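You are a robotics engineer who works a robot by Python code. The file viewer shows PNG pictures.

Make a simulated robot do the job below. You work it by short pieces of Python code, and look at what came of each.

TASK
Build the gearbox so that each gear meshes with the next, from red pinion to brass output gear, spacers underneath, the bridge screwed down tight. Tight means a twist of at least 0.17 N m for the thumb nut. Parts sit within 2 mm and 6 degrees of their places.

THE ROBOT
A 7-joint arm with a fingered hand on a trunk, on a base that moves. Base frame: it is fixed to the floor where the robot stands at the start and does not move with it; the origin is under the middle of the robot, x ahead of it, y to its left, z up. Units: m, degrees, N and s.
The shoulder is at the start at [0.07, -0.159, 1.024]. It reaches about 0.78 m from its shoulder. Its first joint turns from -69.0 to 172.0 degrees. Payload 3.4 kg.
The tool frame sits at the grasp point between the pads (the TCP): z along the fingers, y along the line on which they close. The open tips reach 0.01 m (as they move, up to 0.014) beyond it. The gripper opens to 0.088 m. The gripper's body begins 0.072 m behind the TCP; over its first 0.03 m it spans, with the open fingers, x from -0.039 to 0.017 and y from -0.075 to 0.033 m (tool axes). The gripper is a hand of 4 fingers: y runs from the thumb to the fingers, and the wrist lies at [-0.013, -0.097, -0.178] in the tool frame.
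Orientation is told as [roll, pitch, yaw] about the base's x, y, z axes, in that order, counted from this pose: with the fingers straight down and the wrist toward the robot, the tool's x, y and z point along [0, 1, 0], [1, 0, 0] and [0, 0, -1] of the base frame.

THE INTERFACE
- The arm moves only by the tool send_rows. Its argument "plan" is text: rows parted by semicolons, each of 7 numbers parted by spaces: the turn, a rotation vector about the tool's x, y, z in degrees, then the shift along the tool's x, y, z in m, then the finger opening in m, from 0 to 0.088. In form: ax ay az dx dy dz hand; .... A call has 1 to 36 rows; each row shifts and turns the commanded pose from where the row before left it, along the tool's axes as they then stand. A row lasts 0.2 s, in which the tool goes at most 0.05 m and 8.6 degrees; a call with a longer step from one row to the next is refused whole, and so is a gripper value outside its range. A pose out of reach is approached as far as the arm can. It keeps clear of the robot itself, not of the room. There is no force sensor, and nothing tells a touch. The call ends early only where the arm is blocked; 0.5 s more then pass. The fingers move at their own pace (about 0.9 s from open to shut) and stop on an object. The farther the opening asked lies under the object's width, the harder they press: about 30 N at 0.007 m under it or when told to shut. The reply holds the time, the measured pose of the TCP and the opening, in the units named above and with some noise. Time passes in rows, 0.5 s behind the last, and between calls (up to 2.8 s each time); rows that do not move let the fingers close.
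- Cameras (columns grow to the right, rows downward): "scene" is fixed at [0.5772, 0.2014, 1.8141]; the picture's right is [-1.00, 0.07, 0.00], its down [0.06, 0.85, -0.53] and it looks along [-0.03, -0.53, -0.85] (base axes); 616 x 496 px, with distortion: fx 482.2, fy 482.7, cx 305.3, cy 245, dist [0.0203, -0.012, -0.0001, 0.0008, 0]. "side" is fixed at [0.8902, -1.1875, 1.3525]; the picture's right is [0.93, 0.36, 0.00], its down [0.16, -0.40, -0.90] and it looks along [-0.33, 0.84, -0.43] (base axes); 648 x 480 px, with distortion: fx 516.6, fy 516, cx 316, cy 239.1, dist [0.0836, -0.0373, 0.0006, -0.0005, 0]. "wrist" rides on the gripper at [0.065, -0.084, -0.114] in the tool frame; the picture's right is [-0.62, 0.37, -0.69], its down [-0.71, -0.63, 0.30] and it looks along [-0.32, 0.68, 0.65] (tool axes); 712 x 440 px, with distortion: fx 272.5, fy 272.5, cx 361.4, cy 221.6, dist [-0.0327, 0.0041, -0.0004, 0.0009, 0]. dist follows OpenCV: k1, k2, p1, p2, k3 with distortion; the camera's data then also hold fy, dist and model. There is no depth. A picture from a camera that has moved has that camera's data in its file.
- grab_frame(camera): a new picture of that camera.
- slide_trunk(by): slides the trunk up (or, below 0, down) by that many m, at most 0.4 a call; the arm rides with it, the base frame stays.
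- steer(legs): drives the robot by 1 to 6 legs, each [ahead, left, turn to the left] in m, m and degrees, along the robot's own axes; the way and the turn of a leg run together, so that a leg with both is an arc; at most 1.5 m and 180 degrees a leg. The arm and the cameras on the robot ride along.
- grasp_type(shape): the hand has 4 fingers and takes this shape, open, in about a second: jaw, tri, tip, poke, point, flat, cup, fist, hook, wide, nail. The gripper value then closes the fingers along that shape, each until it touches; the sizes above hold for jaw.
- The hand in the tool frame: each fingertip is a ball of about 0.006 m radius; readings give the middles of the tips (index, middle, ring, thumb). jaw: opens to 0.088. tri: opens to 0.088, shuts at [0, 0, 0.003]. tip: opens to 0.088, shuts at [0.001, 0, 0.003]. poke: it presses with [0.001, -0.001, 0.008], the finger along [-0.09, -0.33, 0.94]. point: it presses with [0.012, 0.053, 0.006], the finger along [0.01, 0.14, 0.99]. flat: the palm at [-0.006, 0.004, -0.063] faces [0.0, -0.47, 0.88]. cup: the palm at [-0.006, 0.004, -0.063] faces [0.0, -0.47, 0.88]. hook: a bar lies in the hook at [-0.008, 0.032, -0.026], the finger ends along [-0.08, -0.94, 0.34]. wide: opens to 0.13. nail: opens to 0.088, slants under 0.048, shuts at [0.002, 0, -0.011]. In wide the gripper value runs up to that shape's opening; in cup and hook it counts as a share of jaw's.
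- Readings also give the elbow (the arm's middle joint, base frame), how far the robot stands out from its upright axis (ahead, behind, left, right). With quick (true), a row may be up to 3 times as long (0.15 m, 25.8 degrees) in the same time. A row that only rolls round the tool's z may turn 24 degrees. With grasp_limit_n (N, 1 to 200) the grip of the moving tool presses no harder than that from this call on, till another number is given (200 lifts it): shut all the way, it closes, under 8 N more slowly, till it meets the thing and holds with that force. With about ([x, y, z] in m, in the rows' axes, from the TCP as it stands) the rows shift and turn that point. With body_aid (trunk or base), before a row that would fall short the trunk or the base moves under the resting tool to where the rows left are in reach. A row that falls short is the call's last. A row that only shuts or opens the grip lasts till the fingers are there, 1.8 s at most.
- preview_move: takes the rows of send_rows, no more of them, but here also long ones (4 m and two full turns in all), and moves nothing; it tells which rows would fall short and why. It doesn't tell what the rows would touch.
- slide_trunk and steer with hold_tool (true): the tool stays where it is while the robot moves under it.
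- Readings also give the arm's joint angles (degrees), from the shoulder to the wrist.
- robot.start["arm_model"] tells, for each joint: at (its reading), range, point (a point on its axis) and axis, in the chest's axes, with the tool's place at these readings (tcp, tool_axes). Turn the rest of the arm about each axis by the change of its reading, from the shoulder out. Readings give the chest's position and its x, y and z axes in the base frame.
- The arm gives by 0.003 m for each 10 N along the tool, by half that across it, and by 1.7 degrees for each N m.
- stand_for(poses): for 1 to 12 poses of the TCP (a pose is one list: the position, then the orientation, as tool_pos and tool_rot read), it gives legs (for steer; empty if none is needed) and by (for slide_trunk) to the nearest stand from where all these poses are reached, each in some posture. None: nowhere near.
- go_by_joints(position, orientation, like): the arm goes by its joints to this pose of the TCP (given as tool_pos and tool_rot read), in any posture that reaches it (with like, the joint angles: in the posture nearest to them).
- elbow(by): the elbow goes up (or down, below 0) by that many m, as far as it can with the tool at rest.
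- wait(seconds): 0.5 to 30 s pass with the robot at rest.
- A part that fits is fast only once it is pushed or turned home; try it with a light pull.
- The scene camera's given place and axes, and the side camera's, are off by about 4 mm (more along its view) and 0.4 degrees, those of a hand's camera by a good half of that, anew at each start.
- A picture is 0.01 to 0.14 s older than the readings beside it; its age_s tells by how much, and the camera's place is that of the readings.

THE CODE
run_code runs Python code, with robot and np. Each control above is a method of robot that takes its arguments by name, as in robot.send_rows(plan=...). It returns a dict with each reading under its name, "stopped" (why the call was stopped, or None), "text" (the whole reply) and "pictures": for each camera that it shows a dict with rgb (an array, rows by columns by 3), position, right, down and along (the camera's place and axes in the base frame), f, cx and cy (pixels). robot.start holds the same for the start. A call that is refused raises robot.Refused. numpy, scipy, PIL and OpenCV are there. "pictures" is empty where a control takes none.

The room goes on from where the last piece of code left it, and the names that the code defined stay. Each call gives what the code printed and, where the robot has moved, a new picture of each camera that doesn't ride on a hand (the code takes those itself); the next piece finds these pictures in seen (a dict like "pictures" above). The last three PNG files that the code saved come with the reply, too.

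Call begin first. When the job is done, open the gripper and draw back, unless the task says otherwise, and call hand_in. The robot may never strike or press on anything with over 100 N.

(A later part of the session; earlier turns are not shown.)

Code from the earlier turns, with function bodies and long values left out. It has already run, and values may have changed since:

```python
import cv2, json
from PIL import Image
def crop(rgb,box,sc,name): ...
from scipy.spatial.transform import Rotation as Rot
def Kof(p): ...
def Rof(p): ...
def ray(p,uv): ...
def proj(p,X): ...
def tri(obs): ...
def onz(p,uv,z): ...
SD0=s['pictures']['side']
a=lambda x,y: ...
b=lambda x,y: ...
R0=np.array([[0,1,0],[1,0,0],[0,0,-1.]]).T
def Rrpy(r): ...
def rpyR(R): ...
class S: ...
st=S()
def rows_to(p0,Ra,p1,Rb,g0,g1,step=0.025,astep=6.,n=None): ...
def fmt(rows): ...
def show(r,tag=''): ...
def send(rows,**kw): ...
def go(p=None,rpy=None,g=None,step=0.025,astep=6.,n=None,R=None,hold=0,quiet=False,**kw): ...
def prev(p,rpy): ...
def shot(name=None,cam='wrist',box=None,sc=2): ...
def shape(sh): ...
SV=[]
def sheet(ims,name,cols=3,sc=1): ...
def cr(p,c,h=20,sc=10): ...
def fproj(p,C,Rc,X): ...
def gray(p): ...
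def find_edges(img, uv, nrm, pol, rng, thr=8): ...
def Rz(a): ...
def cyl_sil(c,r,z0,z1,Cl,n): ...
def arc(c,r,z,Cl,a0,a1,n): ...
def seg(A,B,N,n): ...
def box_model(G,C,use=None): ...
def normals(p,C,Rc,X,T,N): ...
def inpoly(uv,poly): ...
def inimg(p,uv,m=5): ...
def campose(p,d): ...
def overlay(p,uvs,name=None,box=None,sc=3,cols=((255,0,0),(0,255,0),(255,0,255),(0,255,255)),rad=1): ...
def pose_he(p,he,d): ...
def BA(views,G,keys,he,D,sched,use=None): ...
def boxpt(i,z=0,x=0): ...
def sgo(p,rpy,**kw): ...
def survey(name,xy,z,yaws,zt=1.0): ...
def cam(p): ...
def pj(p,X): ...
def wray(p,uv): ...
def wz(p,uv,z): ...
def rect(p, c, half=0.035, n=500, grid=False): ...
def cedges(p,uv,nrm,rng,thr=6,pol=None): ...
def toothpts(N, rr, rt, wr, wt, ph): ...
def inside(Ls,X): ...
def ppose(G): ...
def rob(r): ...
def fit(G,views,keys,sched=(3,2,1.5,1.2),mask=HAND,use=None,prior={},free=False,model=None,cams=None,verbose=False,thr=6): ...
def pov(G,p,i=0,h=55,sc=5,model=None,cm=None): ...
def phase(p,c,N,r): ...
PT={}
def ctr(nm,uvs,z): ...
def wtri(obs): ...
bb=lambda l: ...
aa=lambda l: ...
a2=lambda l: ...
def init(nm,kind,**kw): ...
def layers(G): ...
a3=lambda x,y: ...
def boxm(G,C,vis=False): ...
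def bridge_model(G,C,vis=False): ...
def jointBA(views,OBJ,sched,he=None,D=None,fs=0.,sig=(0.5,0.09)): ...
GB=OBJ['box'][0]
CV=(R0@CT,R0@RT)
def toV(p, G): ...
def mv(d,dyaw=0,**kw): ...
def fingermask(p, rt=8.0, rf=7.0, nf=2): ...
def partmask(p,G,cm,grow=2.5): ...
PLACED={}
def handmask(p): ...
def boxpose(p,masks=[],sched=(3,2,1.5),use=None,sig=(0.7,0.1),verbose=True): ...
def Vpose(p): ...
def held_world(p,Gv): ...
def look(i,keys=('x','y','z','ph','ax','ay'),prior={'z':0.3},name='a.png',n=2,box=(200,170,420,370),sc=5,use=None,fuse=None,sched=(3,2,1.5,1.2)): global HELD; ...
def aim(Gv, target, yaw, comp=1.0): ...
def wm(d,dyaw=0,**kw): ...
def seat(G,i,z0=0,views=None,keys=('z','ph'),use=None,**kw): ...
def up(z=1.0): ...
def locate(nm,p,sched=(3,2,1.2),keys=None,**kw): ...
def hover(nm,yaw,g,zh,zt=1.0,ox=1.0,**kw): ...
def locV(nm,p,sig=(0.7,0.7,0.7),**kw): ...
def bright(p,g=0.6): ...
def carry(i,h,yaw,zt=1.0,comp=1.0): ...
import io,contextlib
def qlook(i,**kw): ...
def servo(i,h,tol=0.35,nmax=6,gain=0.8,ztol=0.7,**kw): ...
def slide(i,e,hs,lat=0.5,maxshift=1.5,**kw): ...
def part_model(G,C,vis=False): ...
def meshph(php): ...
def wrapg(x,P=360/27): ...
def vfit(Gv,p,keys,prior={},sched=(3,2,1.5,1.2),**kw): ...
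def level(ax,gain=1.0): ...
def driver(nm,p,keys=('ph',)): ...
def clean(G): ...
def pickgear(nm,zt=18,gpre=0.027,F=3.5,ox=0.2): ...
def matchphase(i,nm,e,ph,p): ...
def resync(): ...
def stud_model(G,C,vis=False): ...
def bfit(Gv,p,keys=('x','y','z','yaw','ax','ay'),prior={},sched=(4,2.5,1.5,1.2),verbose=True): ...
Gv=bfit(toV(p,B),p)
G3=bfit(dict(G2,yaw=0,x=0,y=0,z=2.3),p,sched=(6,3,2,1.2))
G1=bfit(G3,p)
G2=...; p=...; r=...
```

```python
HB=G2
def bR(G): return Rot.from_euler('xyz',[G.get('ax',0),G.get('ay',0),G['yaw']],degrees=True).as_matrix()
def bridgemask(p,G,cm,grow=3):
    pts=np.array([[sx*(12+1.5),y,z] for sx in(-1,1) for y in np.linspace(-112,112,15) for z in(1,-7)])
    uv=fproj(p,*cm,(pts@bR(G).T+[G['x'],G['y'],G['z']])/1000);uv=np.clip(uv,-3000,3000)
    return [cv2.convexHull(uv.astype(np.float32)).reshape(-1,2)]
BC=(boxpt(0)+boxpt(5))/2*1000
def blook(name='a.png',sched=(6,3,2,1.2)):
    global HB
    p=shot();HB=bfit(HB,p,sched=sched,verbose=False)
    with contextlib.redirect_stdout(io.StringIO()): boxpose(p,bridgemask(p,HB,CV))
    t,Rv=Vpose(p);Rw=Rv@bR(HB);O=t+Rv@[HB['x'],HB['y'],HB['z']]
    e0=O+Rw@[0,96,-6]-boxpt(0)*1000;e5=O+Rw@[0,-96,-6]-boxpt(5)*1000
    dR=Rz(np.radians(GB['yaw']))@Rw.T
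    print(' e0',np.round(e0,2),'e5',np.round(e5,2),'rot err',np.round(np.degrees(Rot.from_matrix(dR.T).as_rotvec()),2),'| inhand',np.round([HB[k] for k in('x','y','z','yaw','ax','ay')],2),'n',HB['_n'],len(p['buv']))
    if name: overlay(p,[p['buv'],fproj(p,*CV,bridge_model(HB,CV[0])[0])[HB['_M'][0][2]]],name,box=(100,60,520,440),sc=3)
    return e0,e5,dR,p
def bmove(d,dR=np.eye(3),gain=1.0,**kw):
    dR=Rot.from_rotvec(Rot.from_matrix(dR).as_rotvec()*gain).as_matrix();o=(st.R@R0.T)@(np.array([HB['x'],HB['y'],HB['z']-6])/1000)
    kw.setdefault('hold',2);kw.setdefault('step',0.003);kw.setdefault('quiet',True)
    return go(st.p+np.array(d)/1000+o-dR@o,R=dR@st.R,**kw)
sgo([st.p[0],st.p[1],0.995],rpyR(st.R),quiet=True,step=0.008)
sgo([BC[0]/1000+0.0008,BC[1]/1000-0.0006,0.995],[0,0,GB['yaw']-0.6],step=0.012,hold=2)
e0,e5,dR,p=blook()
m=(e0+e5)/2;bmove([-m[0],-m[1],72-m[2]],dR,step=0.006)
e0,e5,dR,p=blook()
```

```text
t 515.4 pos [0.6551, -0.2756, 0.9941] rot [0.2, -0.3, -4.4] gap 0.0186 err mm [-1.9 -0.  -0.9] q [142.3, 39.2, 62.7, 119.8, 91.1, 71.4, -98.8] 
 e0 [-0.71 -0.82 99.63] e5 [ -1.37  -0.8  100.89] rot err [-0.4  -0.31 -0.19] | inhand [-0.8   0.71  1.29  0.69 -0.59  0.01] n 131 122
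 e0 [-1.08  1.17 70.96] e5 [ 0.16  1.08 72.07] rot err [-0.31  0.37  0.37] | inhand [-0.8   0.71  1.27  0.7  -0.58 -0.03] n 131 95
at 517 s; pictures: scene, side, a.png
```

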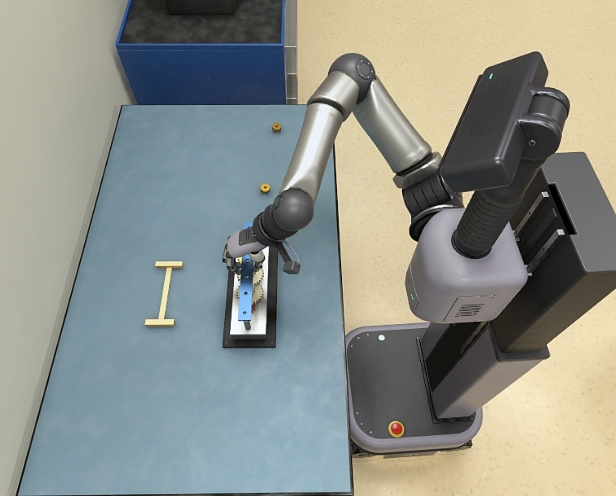

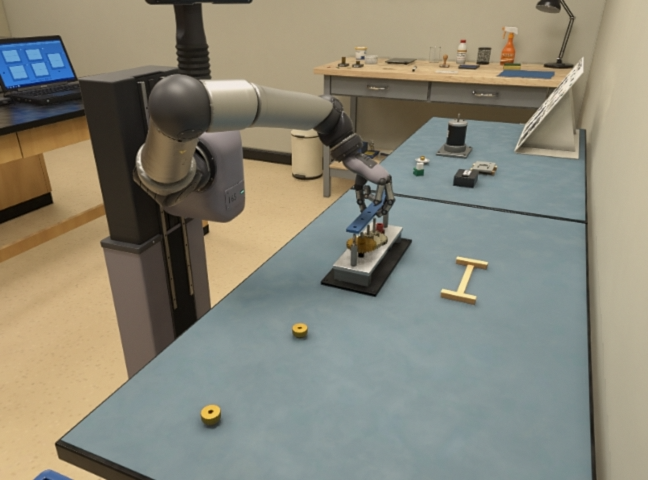

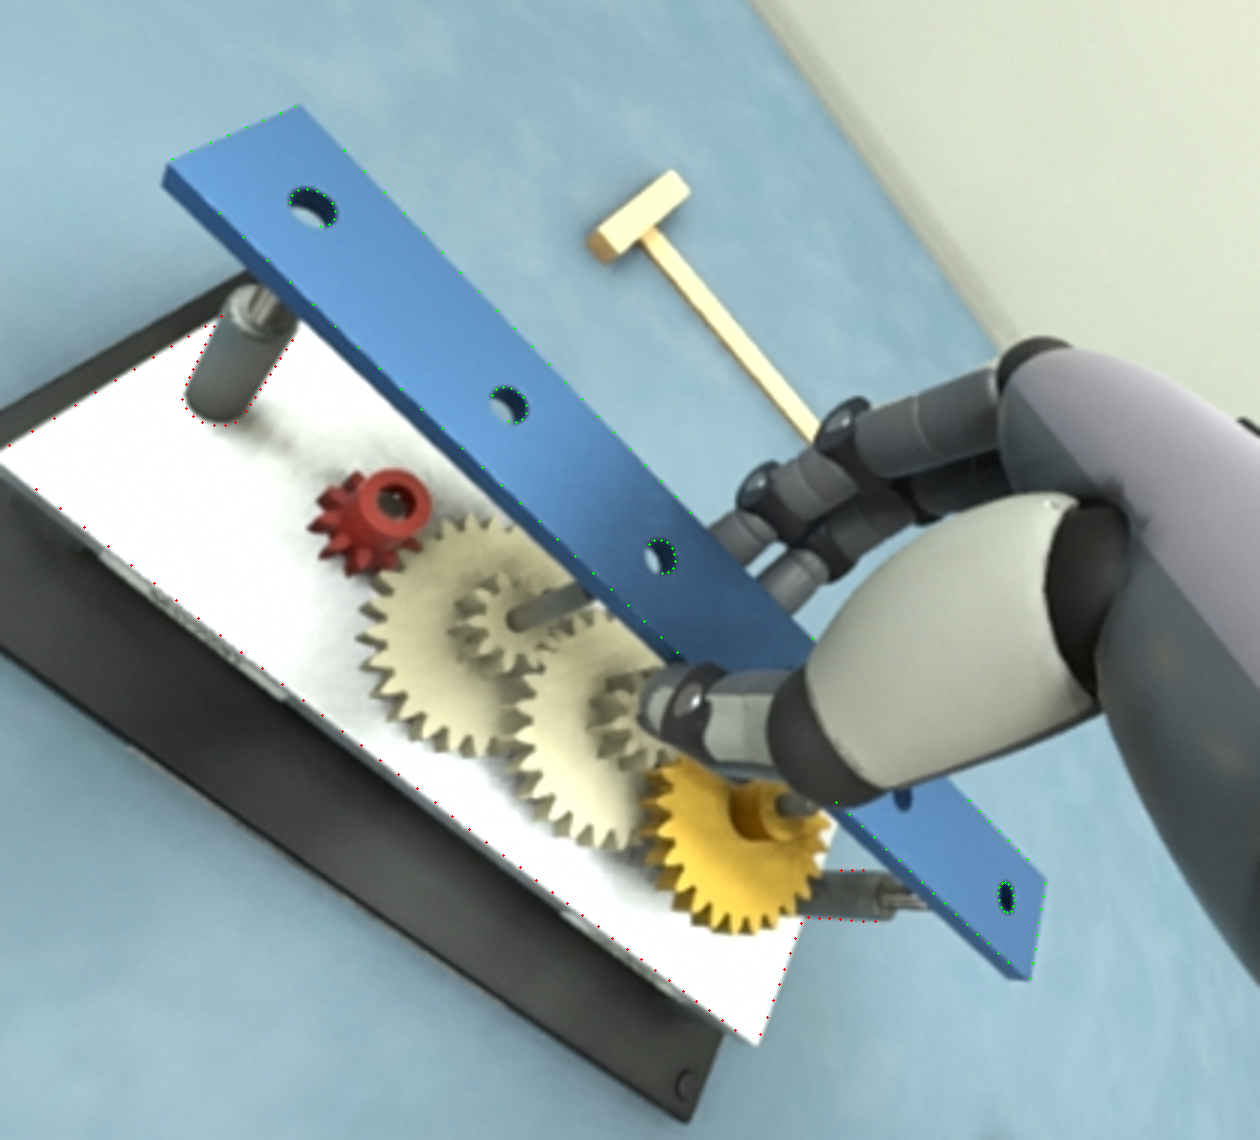

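```python
def bservo(h,tol=0.4,n=8):
    for k in range(n):
        e0,e5,dR,p=blook()
        m=(e0+e5)/2
        if max(np.hypot(*e0[:2]),np.hypot(*e5[:2]))<tol and abs(m[2]-h)<0.8: break
        bmove(0.8*np.array([-m[0],-m[1],h-m[2]]),dR,gain=0.7)
    else: e0,e5,dR,p=blook()
    return e0,e5,dR,p
e0,e5,dR,p=bservo(66)
```

```text
e0 [-1.13  1.17 71.06] e5 [ 0.09  1.08 72.15] rot err [-0.3   0.43  0.37] | inhand [-0.81  0.71  1.28  0.7  -0.57  0.02] n 129 95
 e0 [ 1.03  0.22 67.46] e5 [ 0.37  0.25 66.45] rot err [ 0.3  -0.06 -0.2 ] | inhand [-0.82  0.7   1.28  0.7  -0.55  0.02] n 131 95
 e0 [ 0.63  0.34 66.27] e5 [-0.12  0.37 65.51] rot err [ 0.22 -0.11 -0.22] | inhand [-0.8   0.7   1.27  0.69 -0.54 -0.04] n 131 94
 e0 [-0.71  0.11 65.74] e5 [ 0.39  0.03 66.03] rot err [-0.09 -0.01  0.33] | inhand [-0.81  0.7   1.27  0.7  -0.49 -0.05] n 133 93
 e0 [-0.45 -0.73 65.8 ] e5 [-1.01 -0.71 66.4 ] rot err [-0.18 -0.06 -0.17] | inhand [-0.81  0.72  1.27  0.69 -0.54 -0.02] n 131 92
 e0 [ 0.23  0.07 66.22] e5 [-0.37  0.09 66.6 ] rot err [-0.11  0.02 -0.18] | inhand [-0.8   0.72  1.26  0.69 -0.57  0.  ] n 131 95
at 521 s; pictures: scene, side, a.png
```

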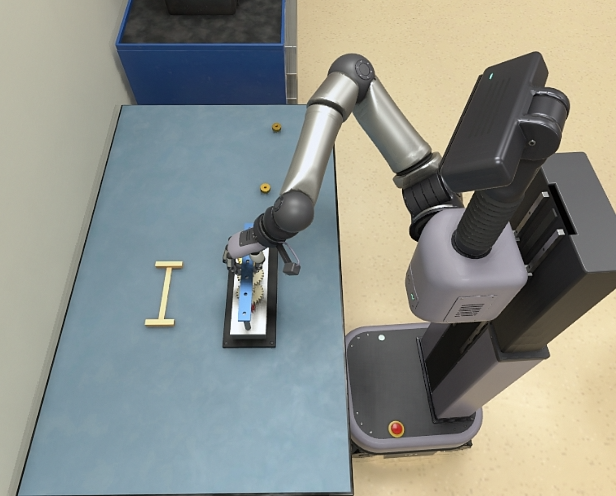

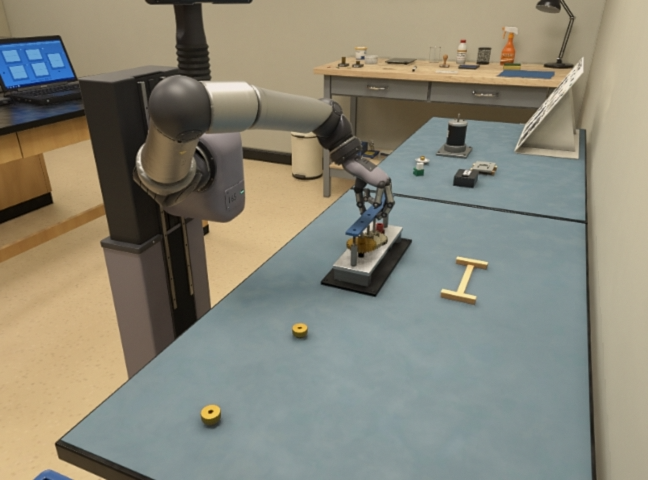

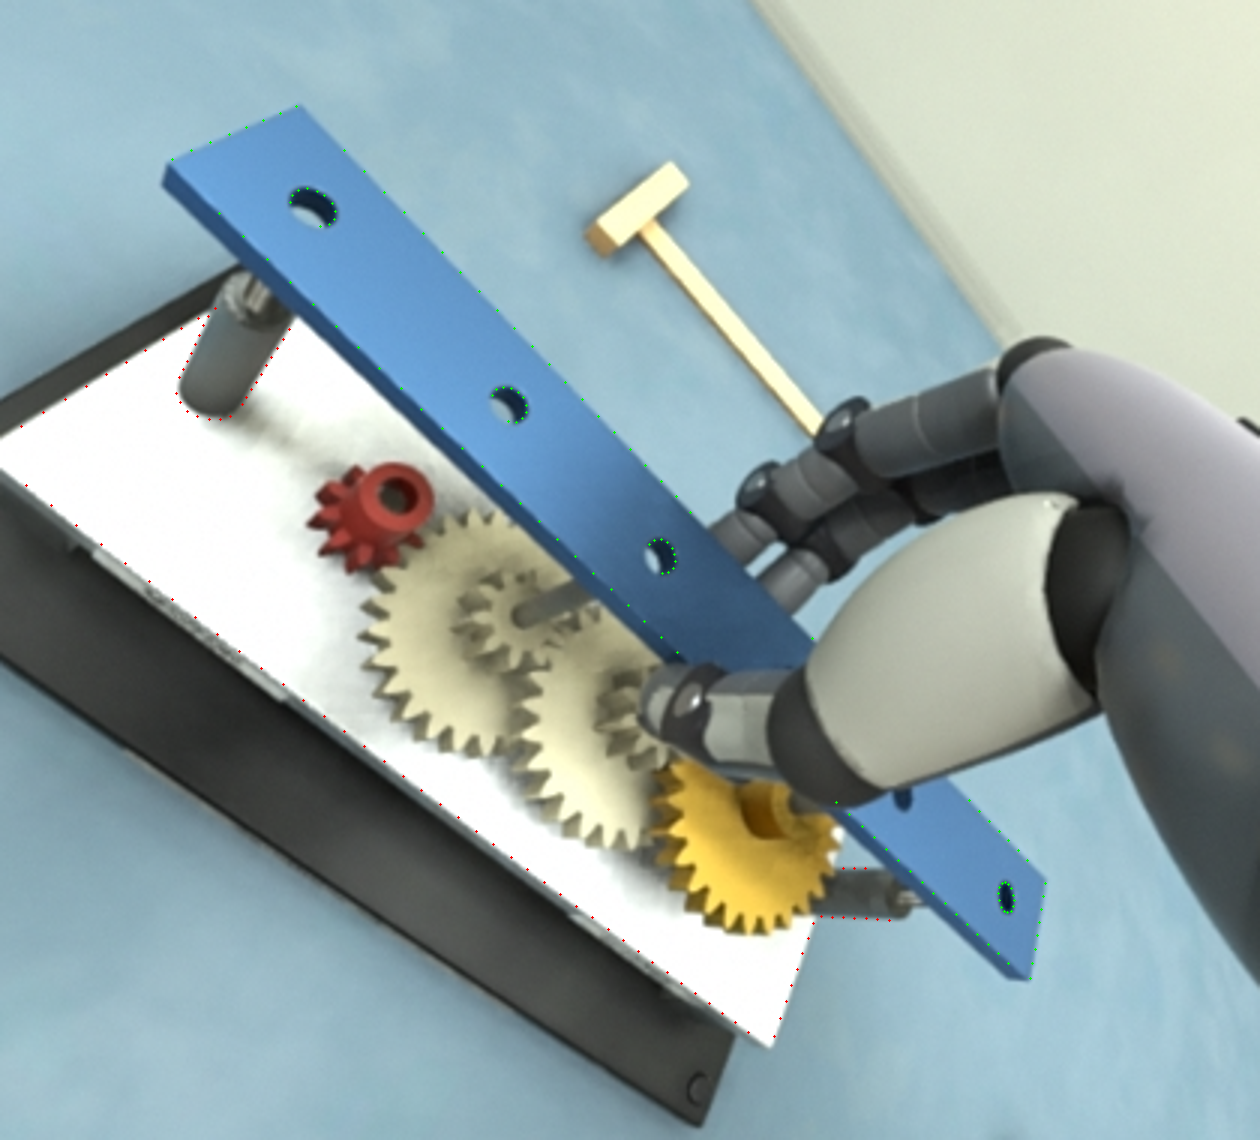

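```python
bmove([0,0,-2],step=0.001);e0,e5,dR,p=blook()
m=(e0+e5)/2
if max(np.hypot(*e0[:2]),np.hypot(*e5[:2]))>0.6: bmove([-0.8*m[0],-0.8*m[1],0],dR,gain=0.5);e0,e5,dR,p=blook()
bmove([0,0,-3.5],step=0.001);e0,e5,dR,p=blook()
```

```text
e0 [ 0.89  0.17 63.93] e5 [ 0.25  0.2  64.41] rot err [-0.14  0.04 -0.19] | inhand [-0.82  0.71  1.28  0.69 -0.56  0.03] n 131 92
 e0 [-0.73  0.21 63.92] e5 [ 0.21  0.14 64.14] rot err [-0.06  0.03  0.28] | inhand [-0.8   0.7   1.26  0.7  -0.54 -0.02] n 133 92
 e0 [-0.66  0.25 59.94] e5 [ 0.31  0.19 62.34] rot err [-0.72 -0.02  0.29] | inhand [-0.81  0.73  1.24  0.66 -1.17 -0.01] n 136 91
at 523 s; pictures: scene, side, a.png
```

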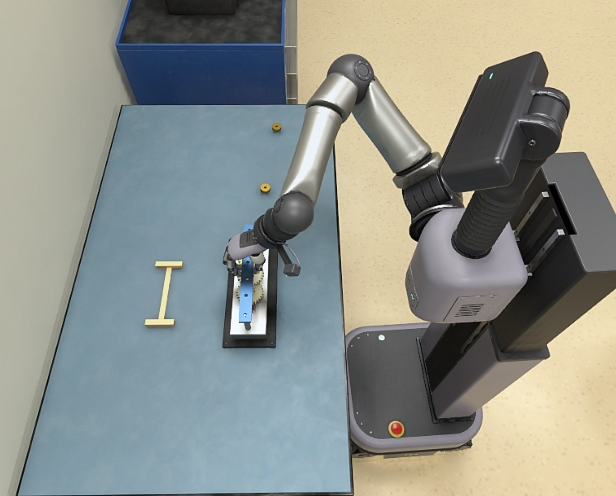

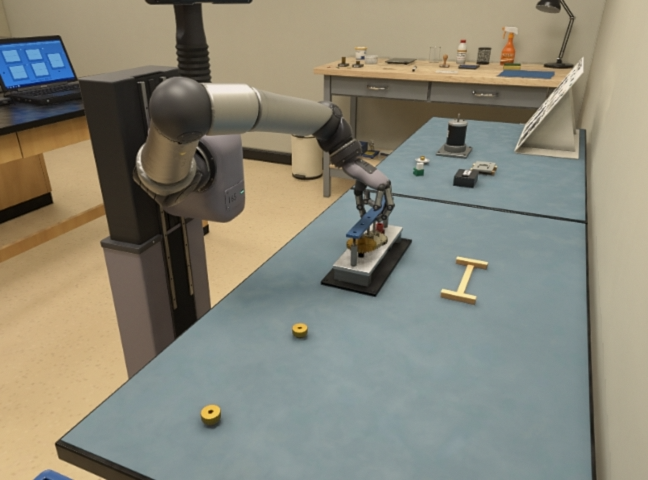

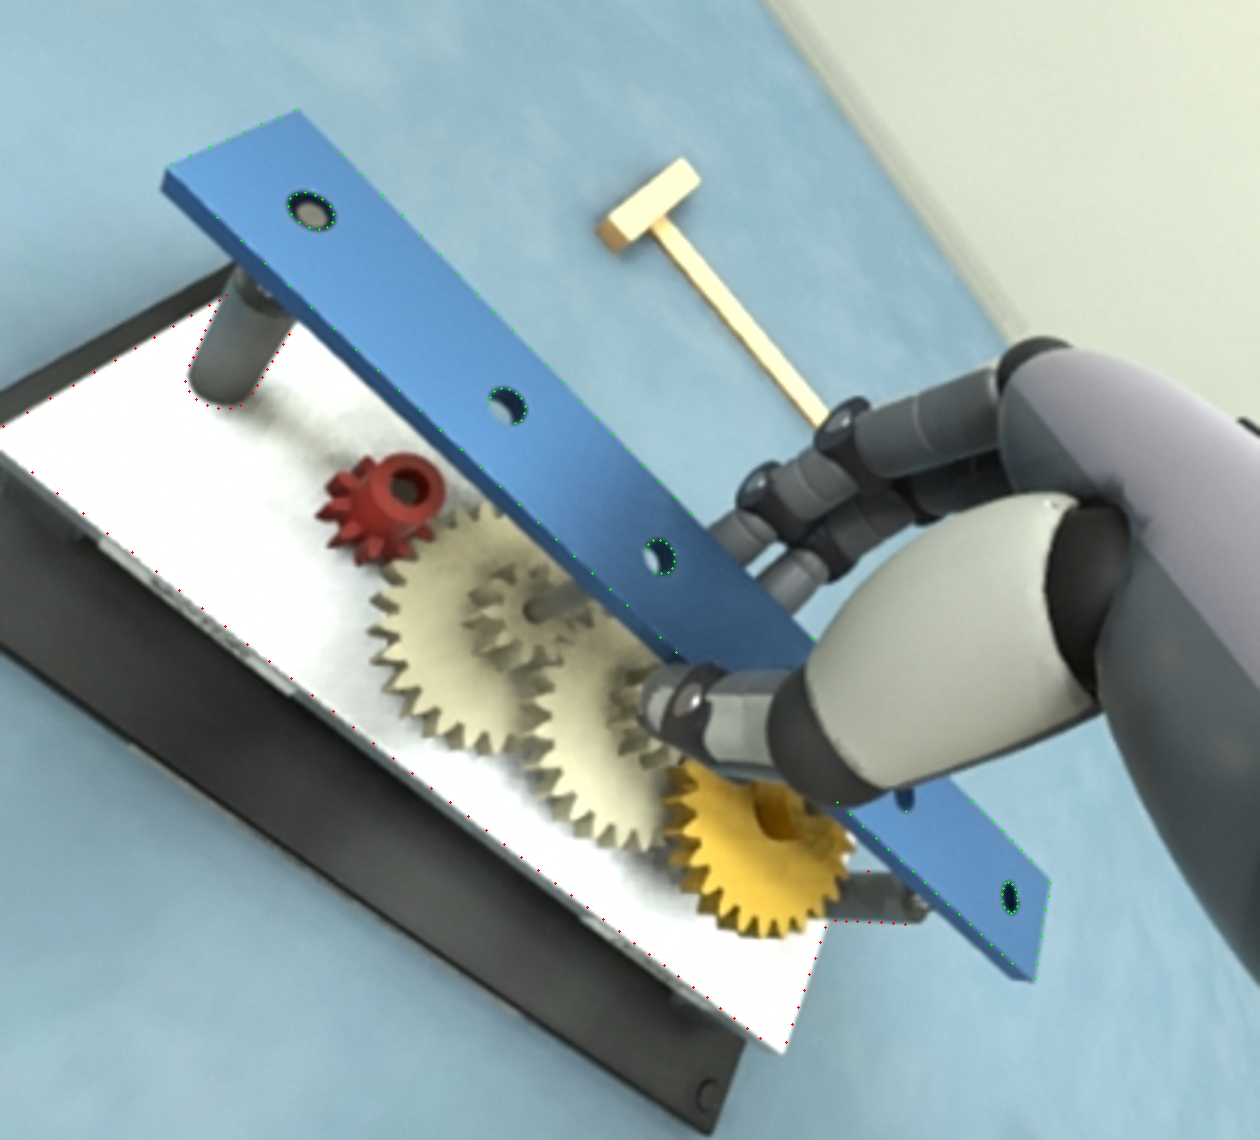

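```python
for k in range(4):
    dx=(e0[0]-e5[0])*1.1
    bmove([dx/2,0,-0.2],Rz(dx/192));e0,e5,dR,p=blook()
    if e5[2]<61.3: break
```

```text
e0 [-0.29  0.41 60.4 ] e5 [-0.56  0.41 60.41] rot err [ 0.    0.07 -0.08] | inhand [-0.79  0.71  1.24  0.77 -0.57 -0.04] n 132 89
at 524 s; pictures: scene, side, a.png
```

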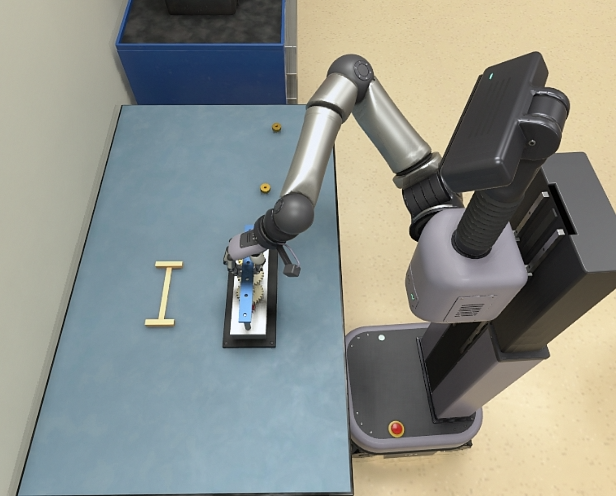

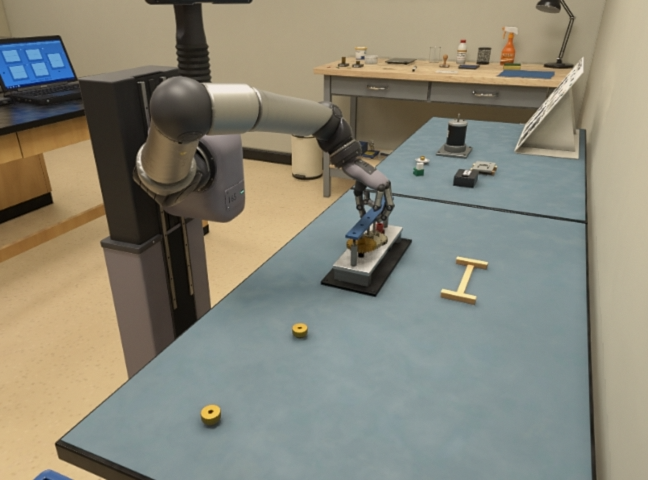

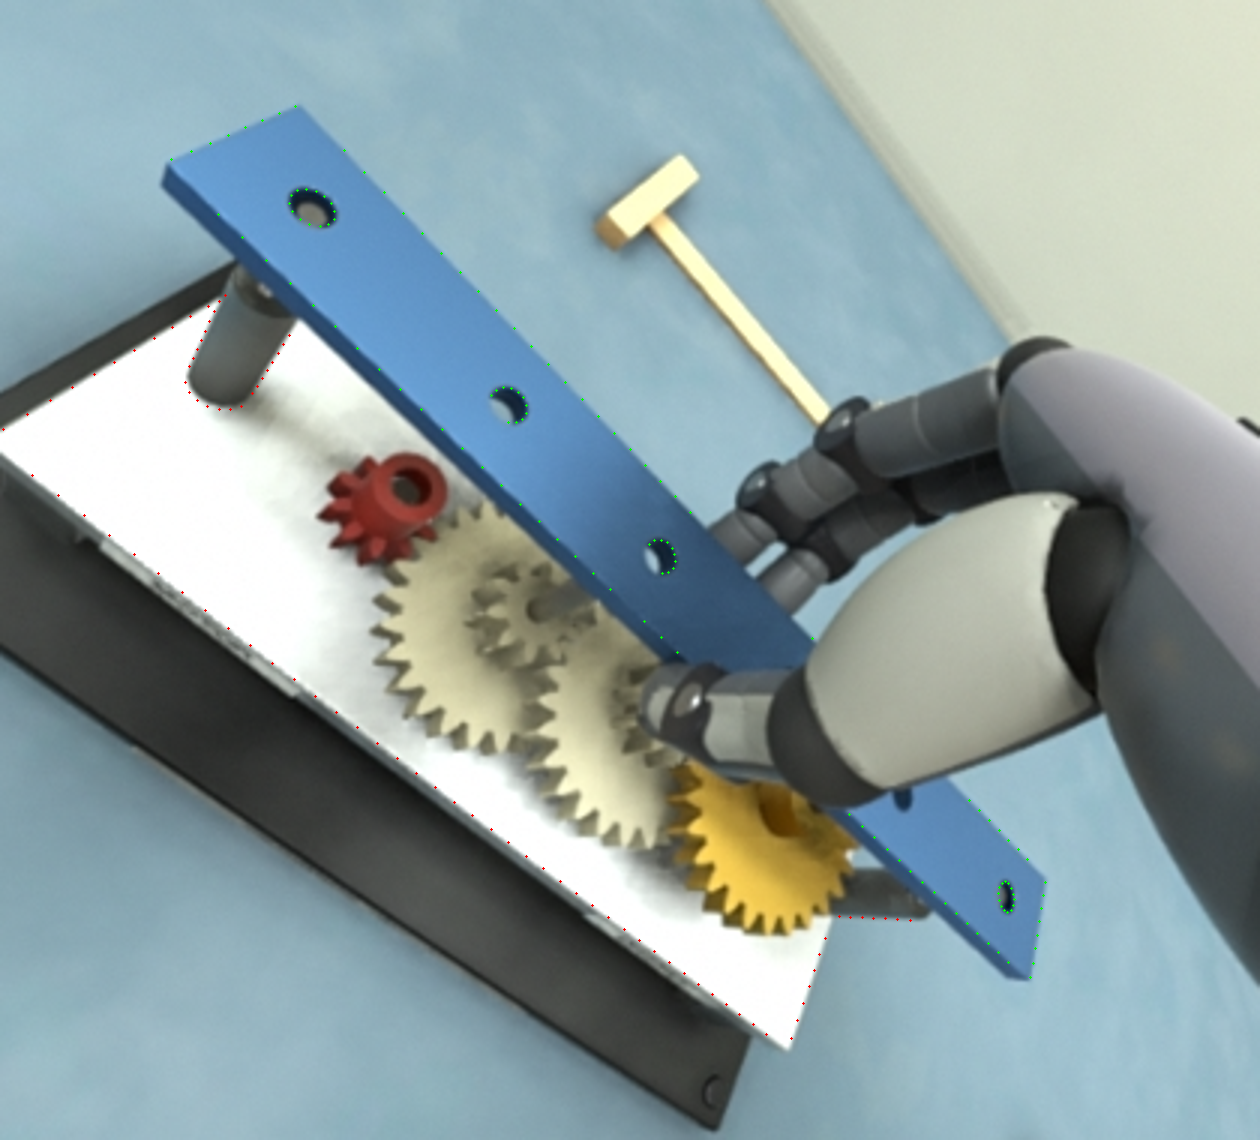

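```python
for h in(56,52,48.5,45,42.3):
    m=(e0+e5)/2
    bmove([0.3*(HB['x']+0.8),0,h-m[2]],step=0.001);e0,e5,dR,p=blook()
    if abs(e0[2]-e5[2])>2 or HB['z']>2.3: print('stuck');break
```

```text
e0 [-0.68 -0.18 56.69] e5 [-0.75 -0.19 56.75] rot err [ 0.    0.31 -0.02] | inhand [-0.58  0.91  1.23  0.83 -0.56  0.25] n 125 88
 e0 [-0.63 -0.06 50.78] e5 [-0.81 -0.06 51.  ] rot err [-0.04  0.36 -0.05] | inhand [-0.55  0.79  1.14  0.84 -0.59  0.28] n 123 82
 e0 [-0.43 -0.02 49.23] e5 [-0.43 -0.04 49.71] rot err [-0.12  0.36 -0.  ] | inhand [-0.7   0.8   1.03  0.87 -0.7   0.3 ] n 127 82
 e0 [-0.47  0.32 44.73] e5 [-0.49  0.31 44.84] rot err [-0.01  0.44 -0.01] | inhand [-0.71  0.62  1.04  0.86 -0.63  0.41] n 124 78
 e0 [-0.35  0.45 42.19] e5 [-0.53  0.44 42.42] rot err [-0.05  0.24 -0.05] | inhand [-0.64  0.72  1.19  0.84 -0.61  0.18] n 118 75
at 531 s; pictures: scene, side, a.png
```

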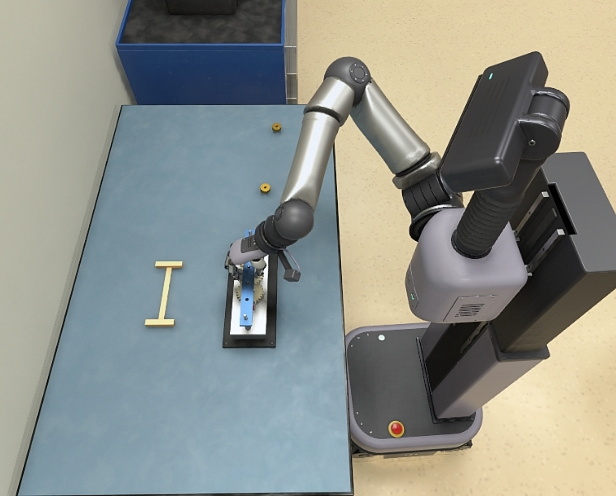

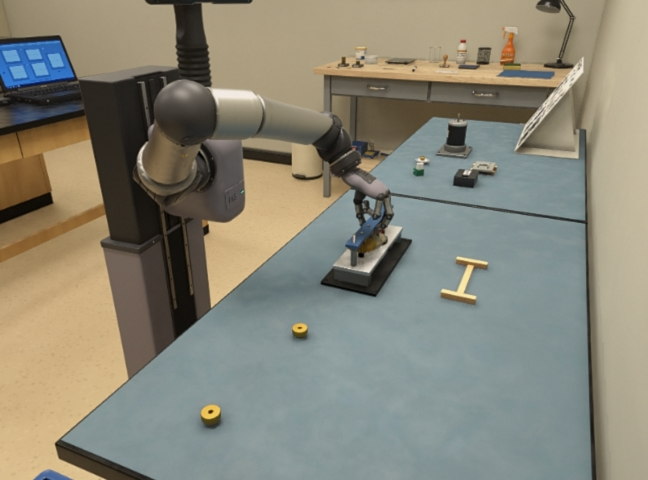

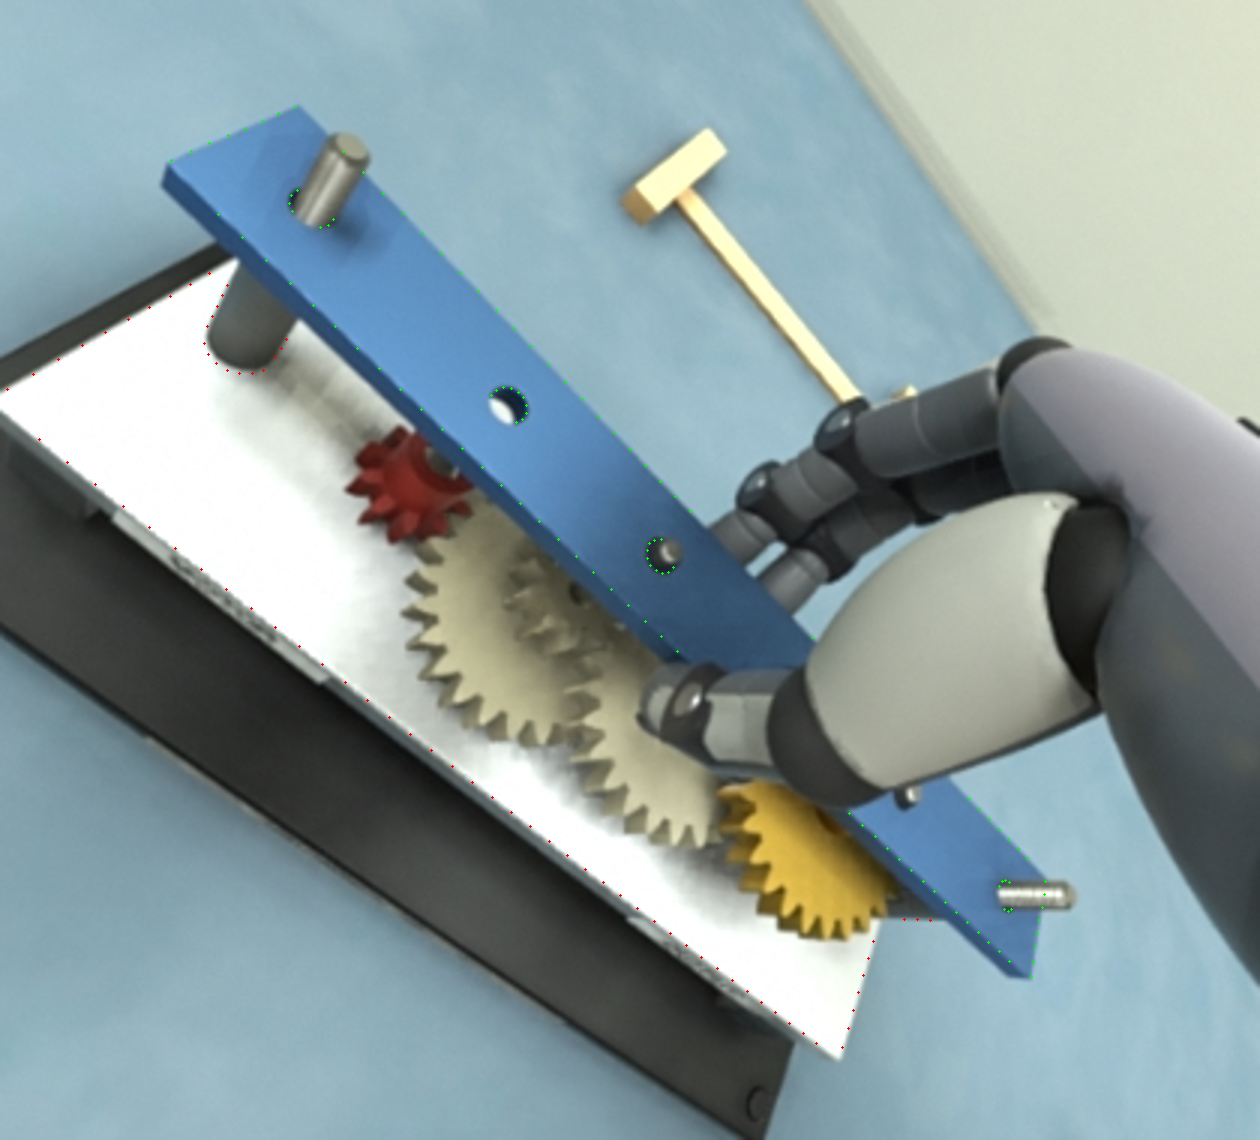

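```python
bmove([0,0,-1.5],step=0.0005);e0,e5,dR,p=blook(name=None)
go(g=0.03,hold=1,quiet=True);go(g=0.038,hold=1,quiet=True)
go(st.p+[0,0,0.04],step=0.008,hold=2,quiet=True);pa=shot()
PLACED['bridge']=dict(clean(PT['bridge']),kind='bridge',x=BC[0],y=BC[1],z=BC[2]+48,yaw=GB['yaw'],ax=0,ay=0);boxpose(pa)
G=fit(PLACED['bridge'],[pa],['z','ax','ay'],(3,2,1.2),mask=handmask(pa),model=bridge_model,verbose=True,use=lambda t:t in('out','h1'))
Image.fromarray(pov(G,pa,0,190,3,model=bridge_model)).save('a.png')
up();go(g=0.006,quiet=True)
sgo([0.66,-0.56,1.0],[0,0,-30],quiet=True)
print(prev([0.66,-0.64,0.90],[0,-30,-30]))
```

```text
e0 [-0.42  0.32 42.25] e5 [-0.51  0.3  42.27] rot err [ 0.01  0.28 -0.02] | inhand [-0.77  0.66  1.77  0.84 -0.6   0.3 ] n 120 76
boxpose d [-0.01  0.05  0.53 -0.05 -0.    0.03] n 72 med 0.17
{'z': 937.41, 'ax': -0.04, 'ay': 0.03} sd [0.08 0.07 0.39] n 103 med 0.19
every row is in reach
fingertips at the last pose, as now bent (base frame): [[0.67, -0.638, 0.9], [0.663, -0.65, 0.9], [0.623, -0.643, 0.935], [0.653, -0.636, 0.891]]
at 541 s; pictures: scene, side, a.png
```

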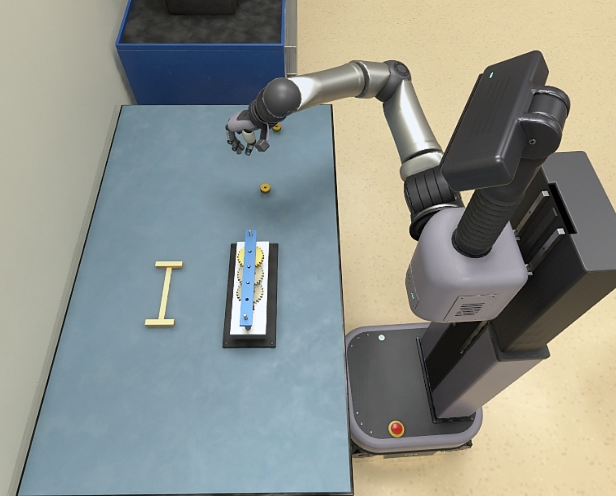

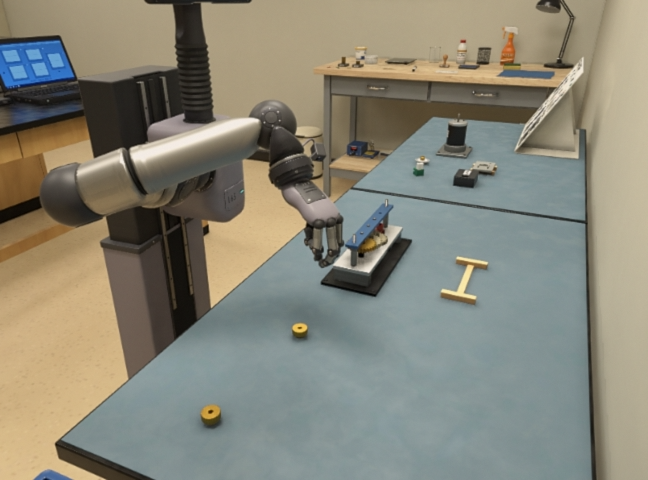

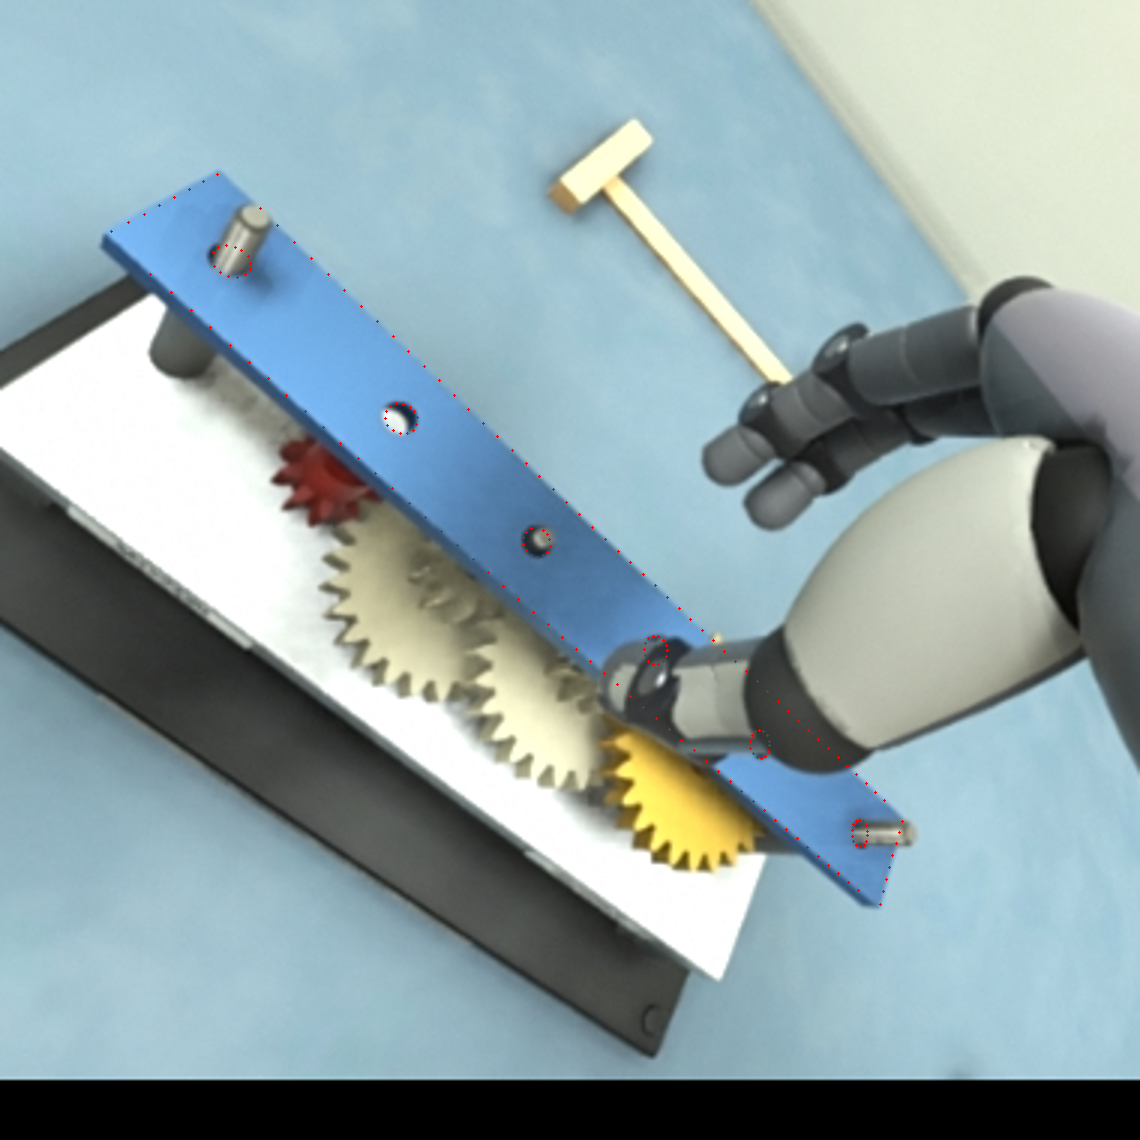

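```python
PLACED['bridge']['z']=G['z']
ims=[cr(SV[8],pj(SV[8],[0.619,-0.556,0.859])[0],20,10),cr(SV[10],pj(SV[10],[0.619,-0.556,0.859])[0],20,10),cr(SD0,(211,416),20,10)]
for nm in('nutA','nutB'): PT[nm]['z']=851.0
p,G,Gv=hover('nutA',-30,0.042,0.895,ox=0.3);PT['nutA']=clean(G)
ims.append(pov(G,p,0,40,5))
sheet(ims,'a.png',4)
```

```text
 t 544.0 pos [0.6147, -0.554, 0.8928] rot [-0.1, -0.1, -30.2] gap 0.04 err mm [-3.9  2.  -2.2] q [147.5, 96.6, 44.4, 131.3, 59.5, 87.2, -115.3] 
{'x': 618.6, 'y': -556.38} sd [0.07 0.08] n 80 med 0.27
in V {'x': 3.42, 'y': -0.2, 'z': -41.49}
at 544 s; pictures: scene, side, a.png
```

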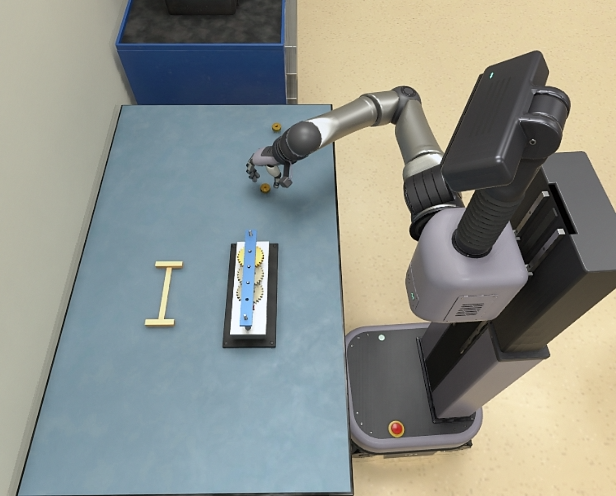

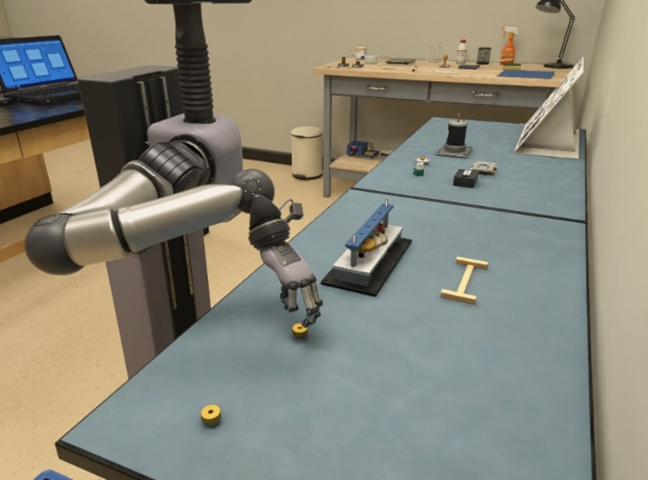

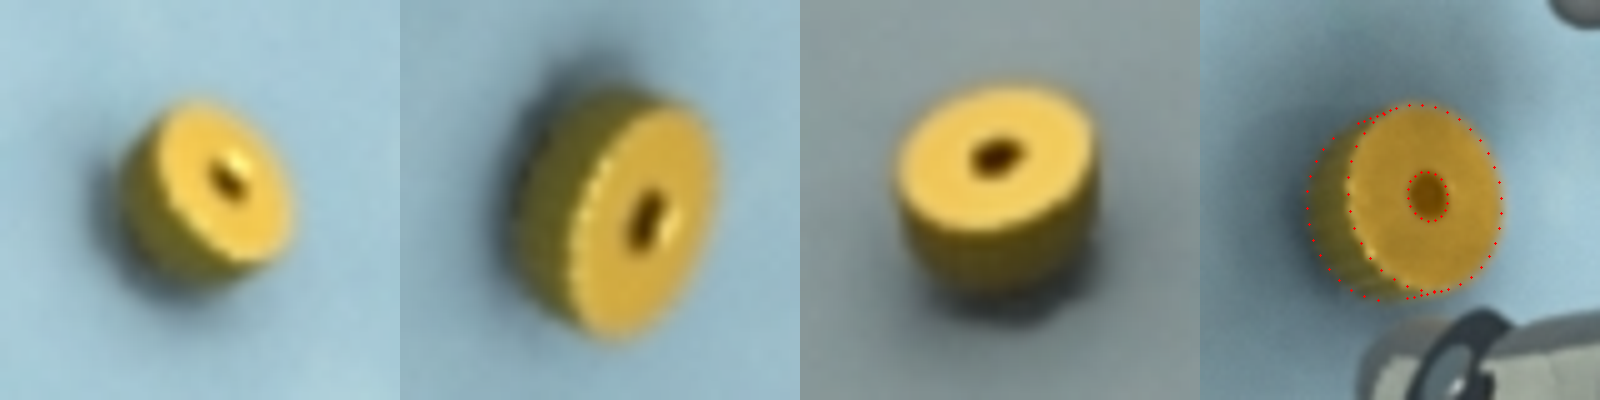

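```python
def picknut(nm,zt=13.3,F=3,ox=0.3):
    p=shot();Gv=locV(nm,p,sig=(1,1,.7))
    mv([Gv['x']-ox,Gv['y'],Gv['z']+zt+9],step=0.006);p=shot();Gv=locV(nm,p,sig=(1,1,.7))
    mv([Gv['x']-ox,Gv['y'],Gv['z']+zt],step=0.003);p=shot();Gv=locV(nm,p,sig=(1,1,.7))
    if abs(Gv['z']+zt)>0.8 or np.hypot(Gv['x']-ox,Gv['y'])>0.9:
        mv([Gv['x']-ox,Gv['y'],Gv['z']+zt],step=0.003);p=shot();Gv=locV(nm,p,sig=(1,1,.7))
    go(g=0.029,hold=1,quiet=True)
    r=go(g=0.0,grasp_limit_n=F,hold=6);print(r['fingertips']);p1=shot();K=['x','y','z','ax','ay']
    G1=vfit(Gv,p1,K,prior={'z':0.3,'ax':2,'ay':2})
    r=mv([0,0,10],step=0.002);print(r['fingertips']);p2=shot()
    G2=vfit(G1,p2,K,prior={'z':0.4,'ax':3,'ay':3})
    sheet([pov(Gv,p,0,35,8,cm=CV),pov(G1,p1,0,35,8,cm=CV),pov(G2,p2,0,35,8,cm=CV)],'a.png',3);return G2
HELD=picknut('nutA')
for y in(10,20,30,-90,-110,-130,-150): print(y,prev(boxpt(5,75),[0,0,y]).split('\n')[0][:120])
```

```text
{'x': 3.35, 'y': -0.15, 'z': -41.34} sd [0.28 0.2  0.45] n 83 med 0.26
 t 545.3 pos [0.6179, -0.5566, 0.8744] rot [-0.1, -0.1, -30.2] gap 0.04 err mm [-3.2  1.  -1.6] q [145.7, 97.0, 42.4, 130.8, 56.8, 84.2, -114.7] 
{'x': -0.97, 'y': 0.18, 'z': -23.36} sd [0.3  0.21 0.44] n 73 med 0.28
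 t 546.6 pos [0.6184, -0.5558, 0.8641] rot [-0.1, -0.1, -30.2] gap 0.04 err mm [-1.7  1.  -1.8] q [145.5, 97.9, 39.8, 131.3, 54.4, 82.8, -113.8] 
{'x': -0.21, 'y': 0.3, 'z': -13.3} sd [0.29 0.21 0.4 ] n 83 med 0.41
 t 549.9 pos [0.6183, -0.5558, 0.8641] rot [-0.1, -0.1, -30.2] gap 0.0198 err mm [-1.8  1.  -1.8] q [145.5, 97.9, 39.8, 131.3, 54.4, 82.8, -113.8] 
[[0.0083, 0.0161, 0.0036], [-0.0074, 0.0142, 0.0026], [-0.0213, -0.0051, -0.051], [0.0004, -0.0167, 0.0033]]
{'x': -0.07, 'y': 0.45, 'z': -13.32, 'ax': -0.76, 'ay': -0.31} sd [0.36 0.3  0.29 0.98 1.07] n 57 med 0.37
 t 551.4 pos [0.6183, -0.5564, 0.8755] rot [-0.1, -0.1, -30.2] gap 0.0198 err mm [-1.8  0.4 -0.4] q [146.4, 97.6, 41.1, 131.1, 56.0, 84.2, -114.6] 
[[0.0083, 0.0161, 0.0036], [-0.0074, 0.0142, 0.0026], [-0.0213, -0.0051, -0.051], [0.0004, -0.0167, 0.0033]]
{'x': -0.31, 'y': 0.93, 'z': -13.35, 'ax': 0.81, 'ay': 0.31} sd [0.42 0.33 0.38 1.06 1.11] n 56 med 0.35
10 every row is in reach
20 every row is in reach
30 every row is in reach
-90 every row is in reach
-110 every row is in reach
-130 every row is in reach
-150 every row is in reach
at 551 s; pictures: scene, side, a.png
```

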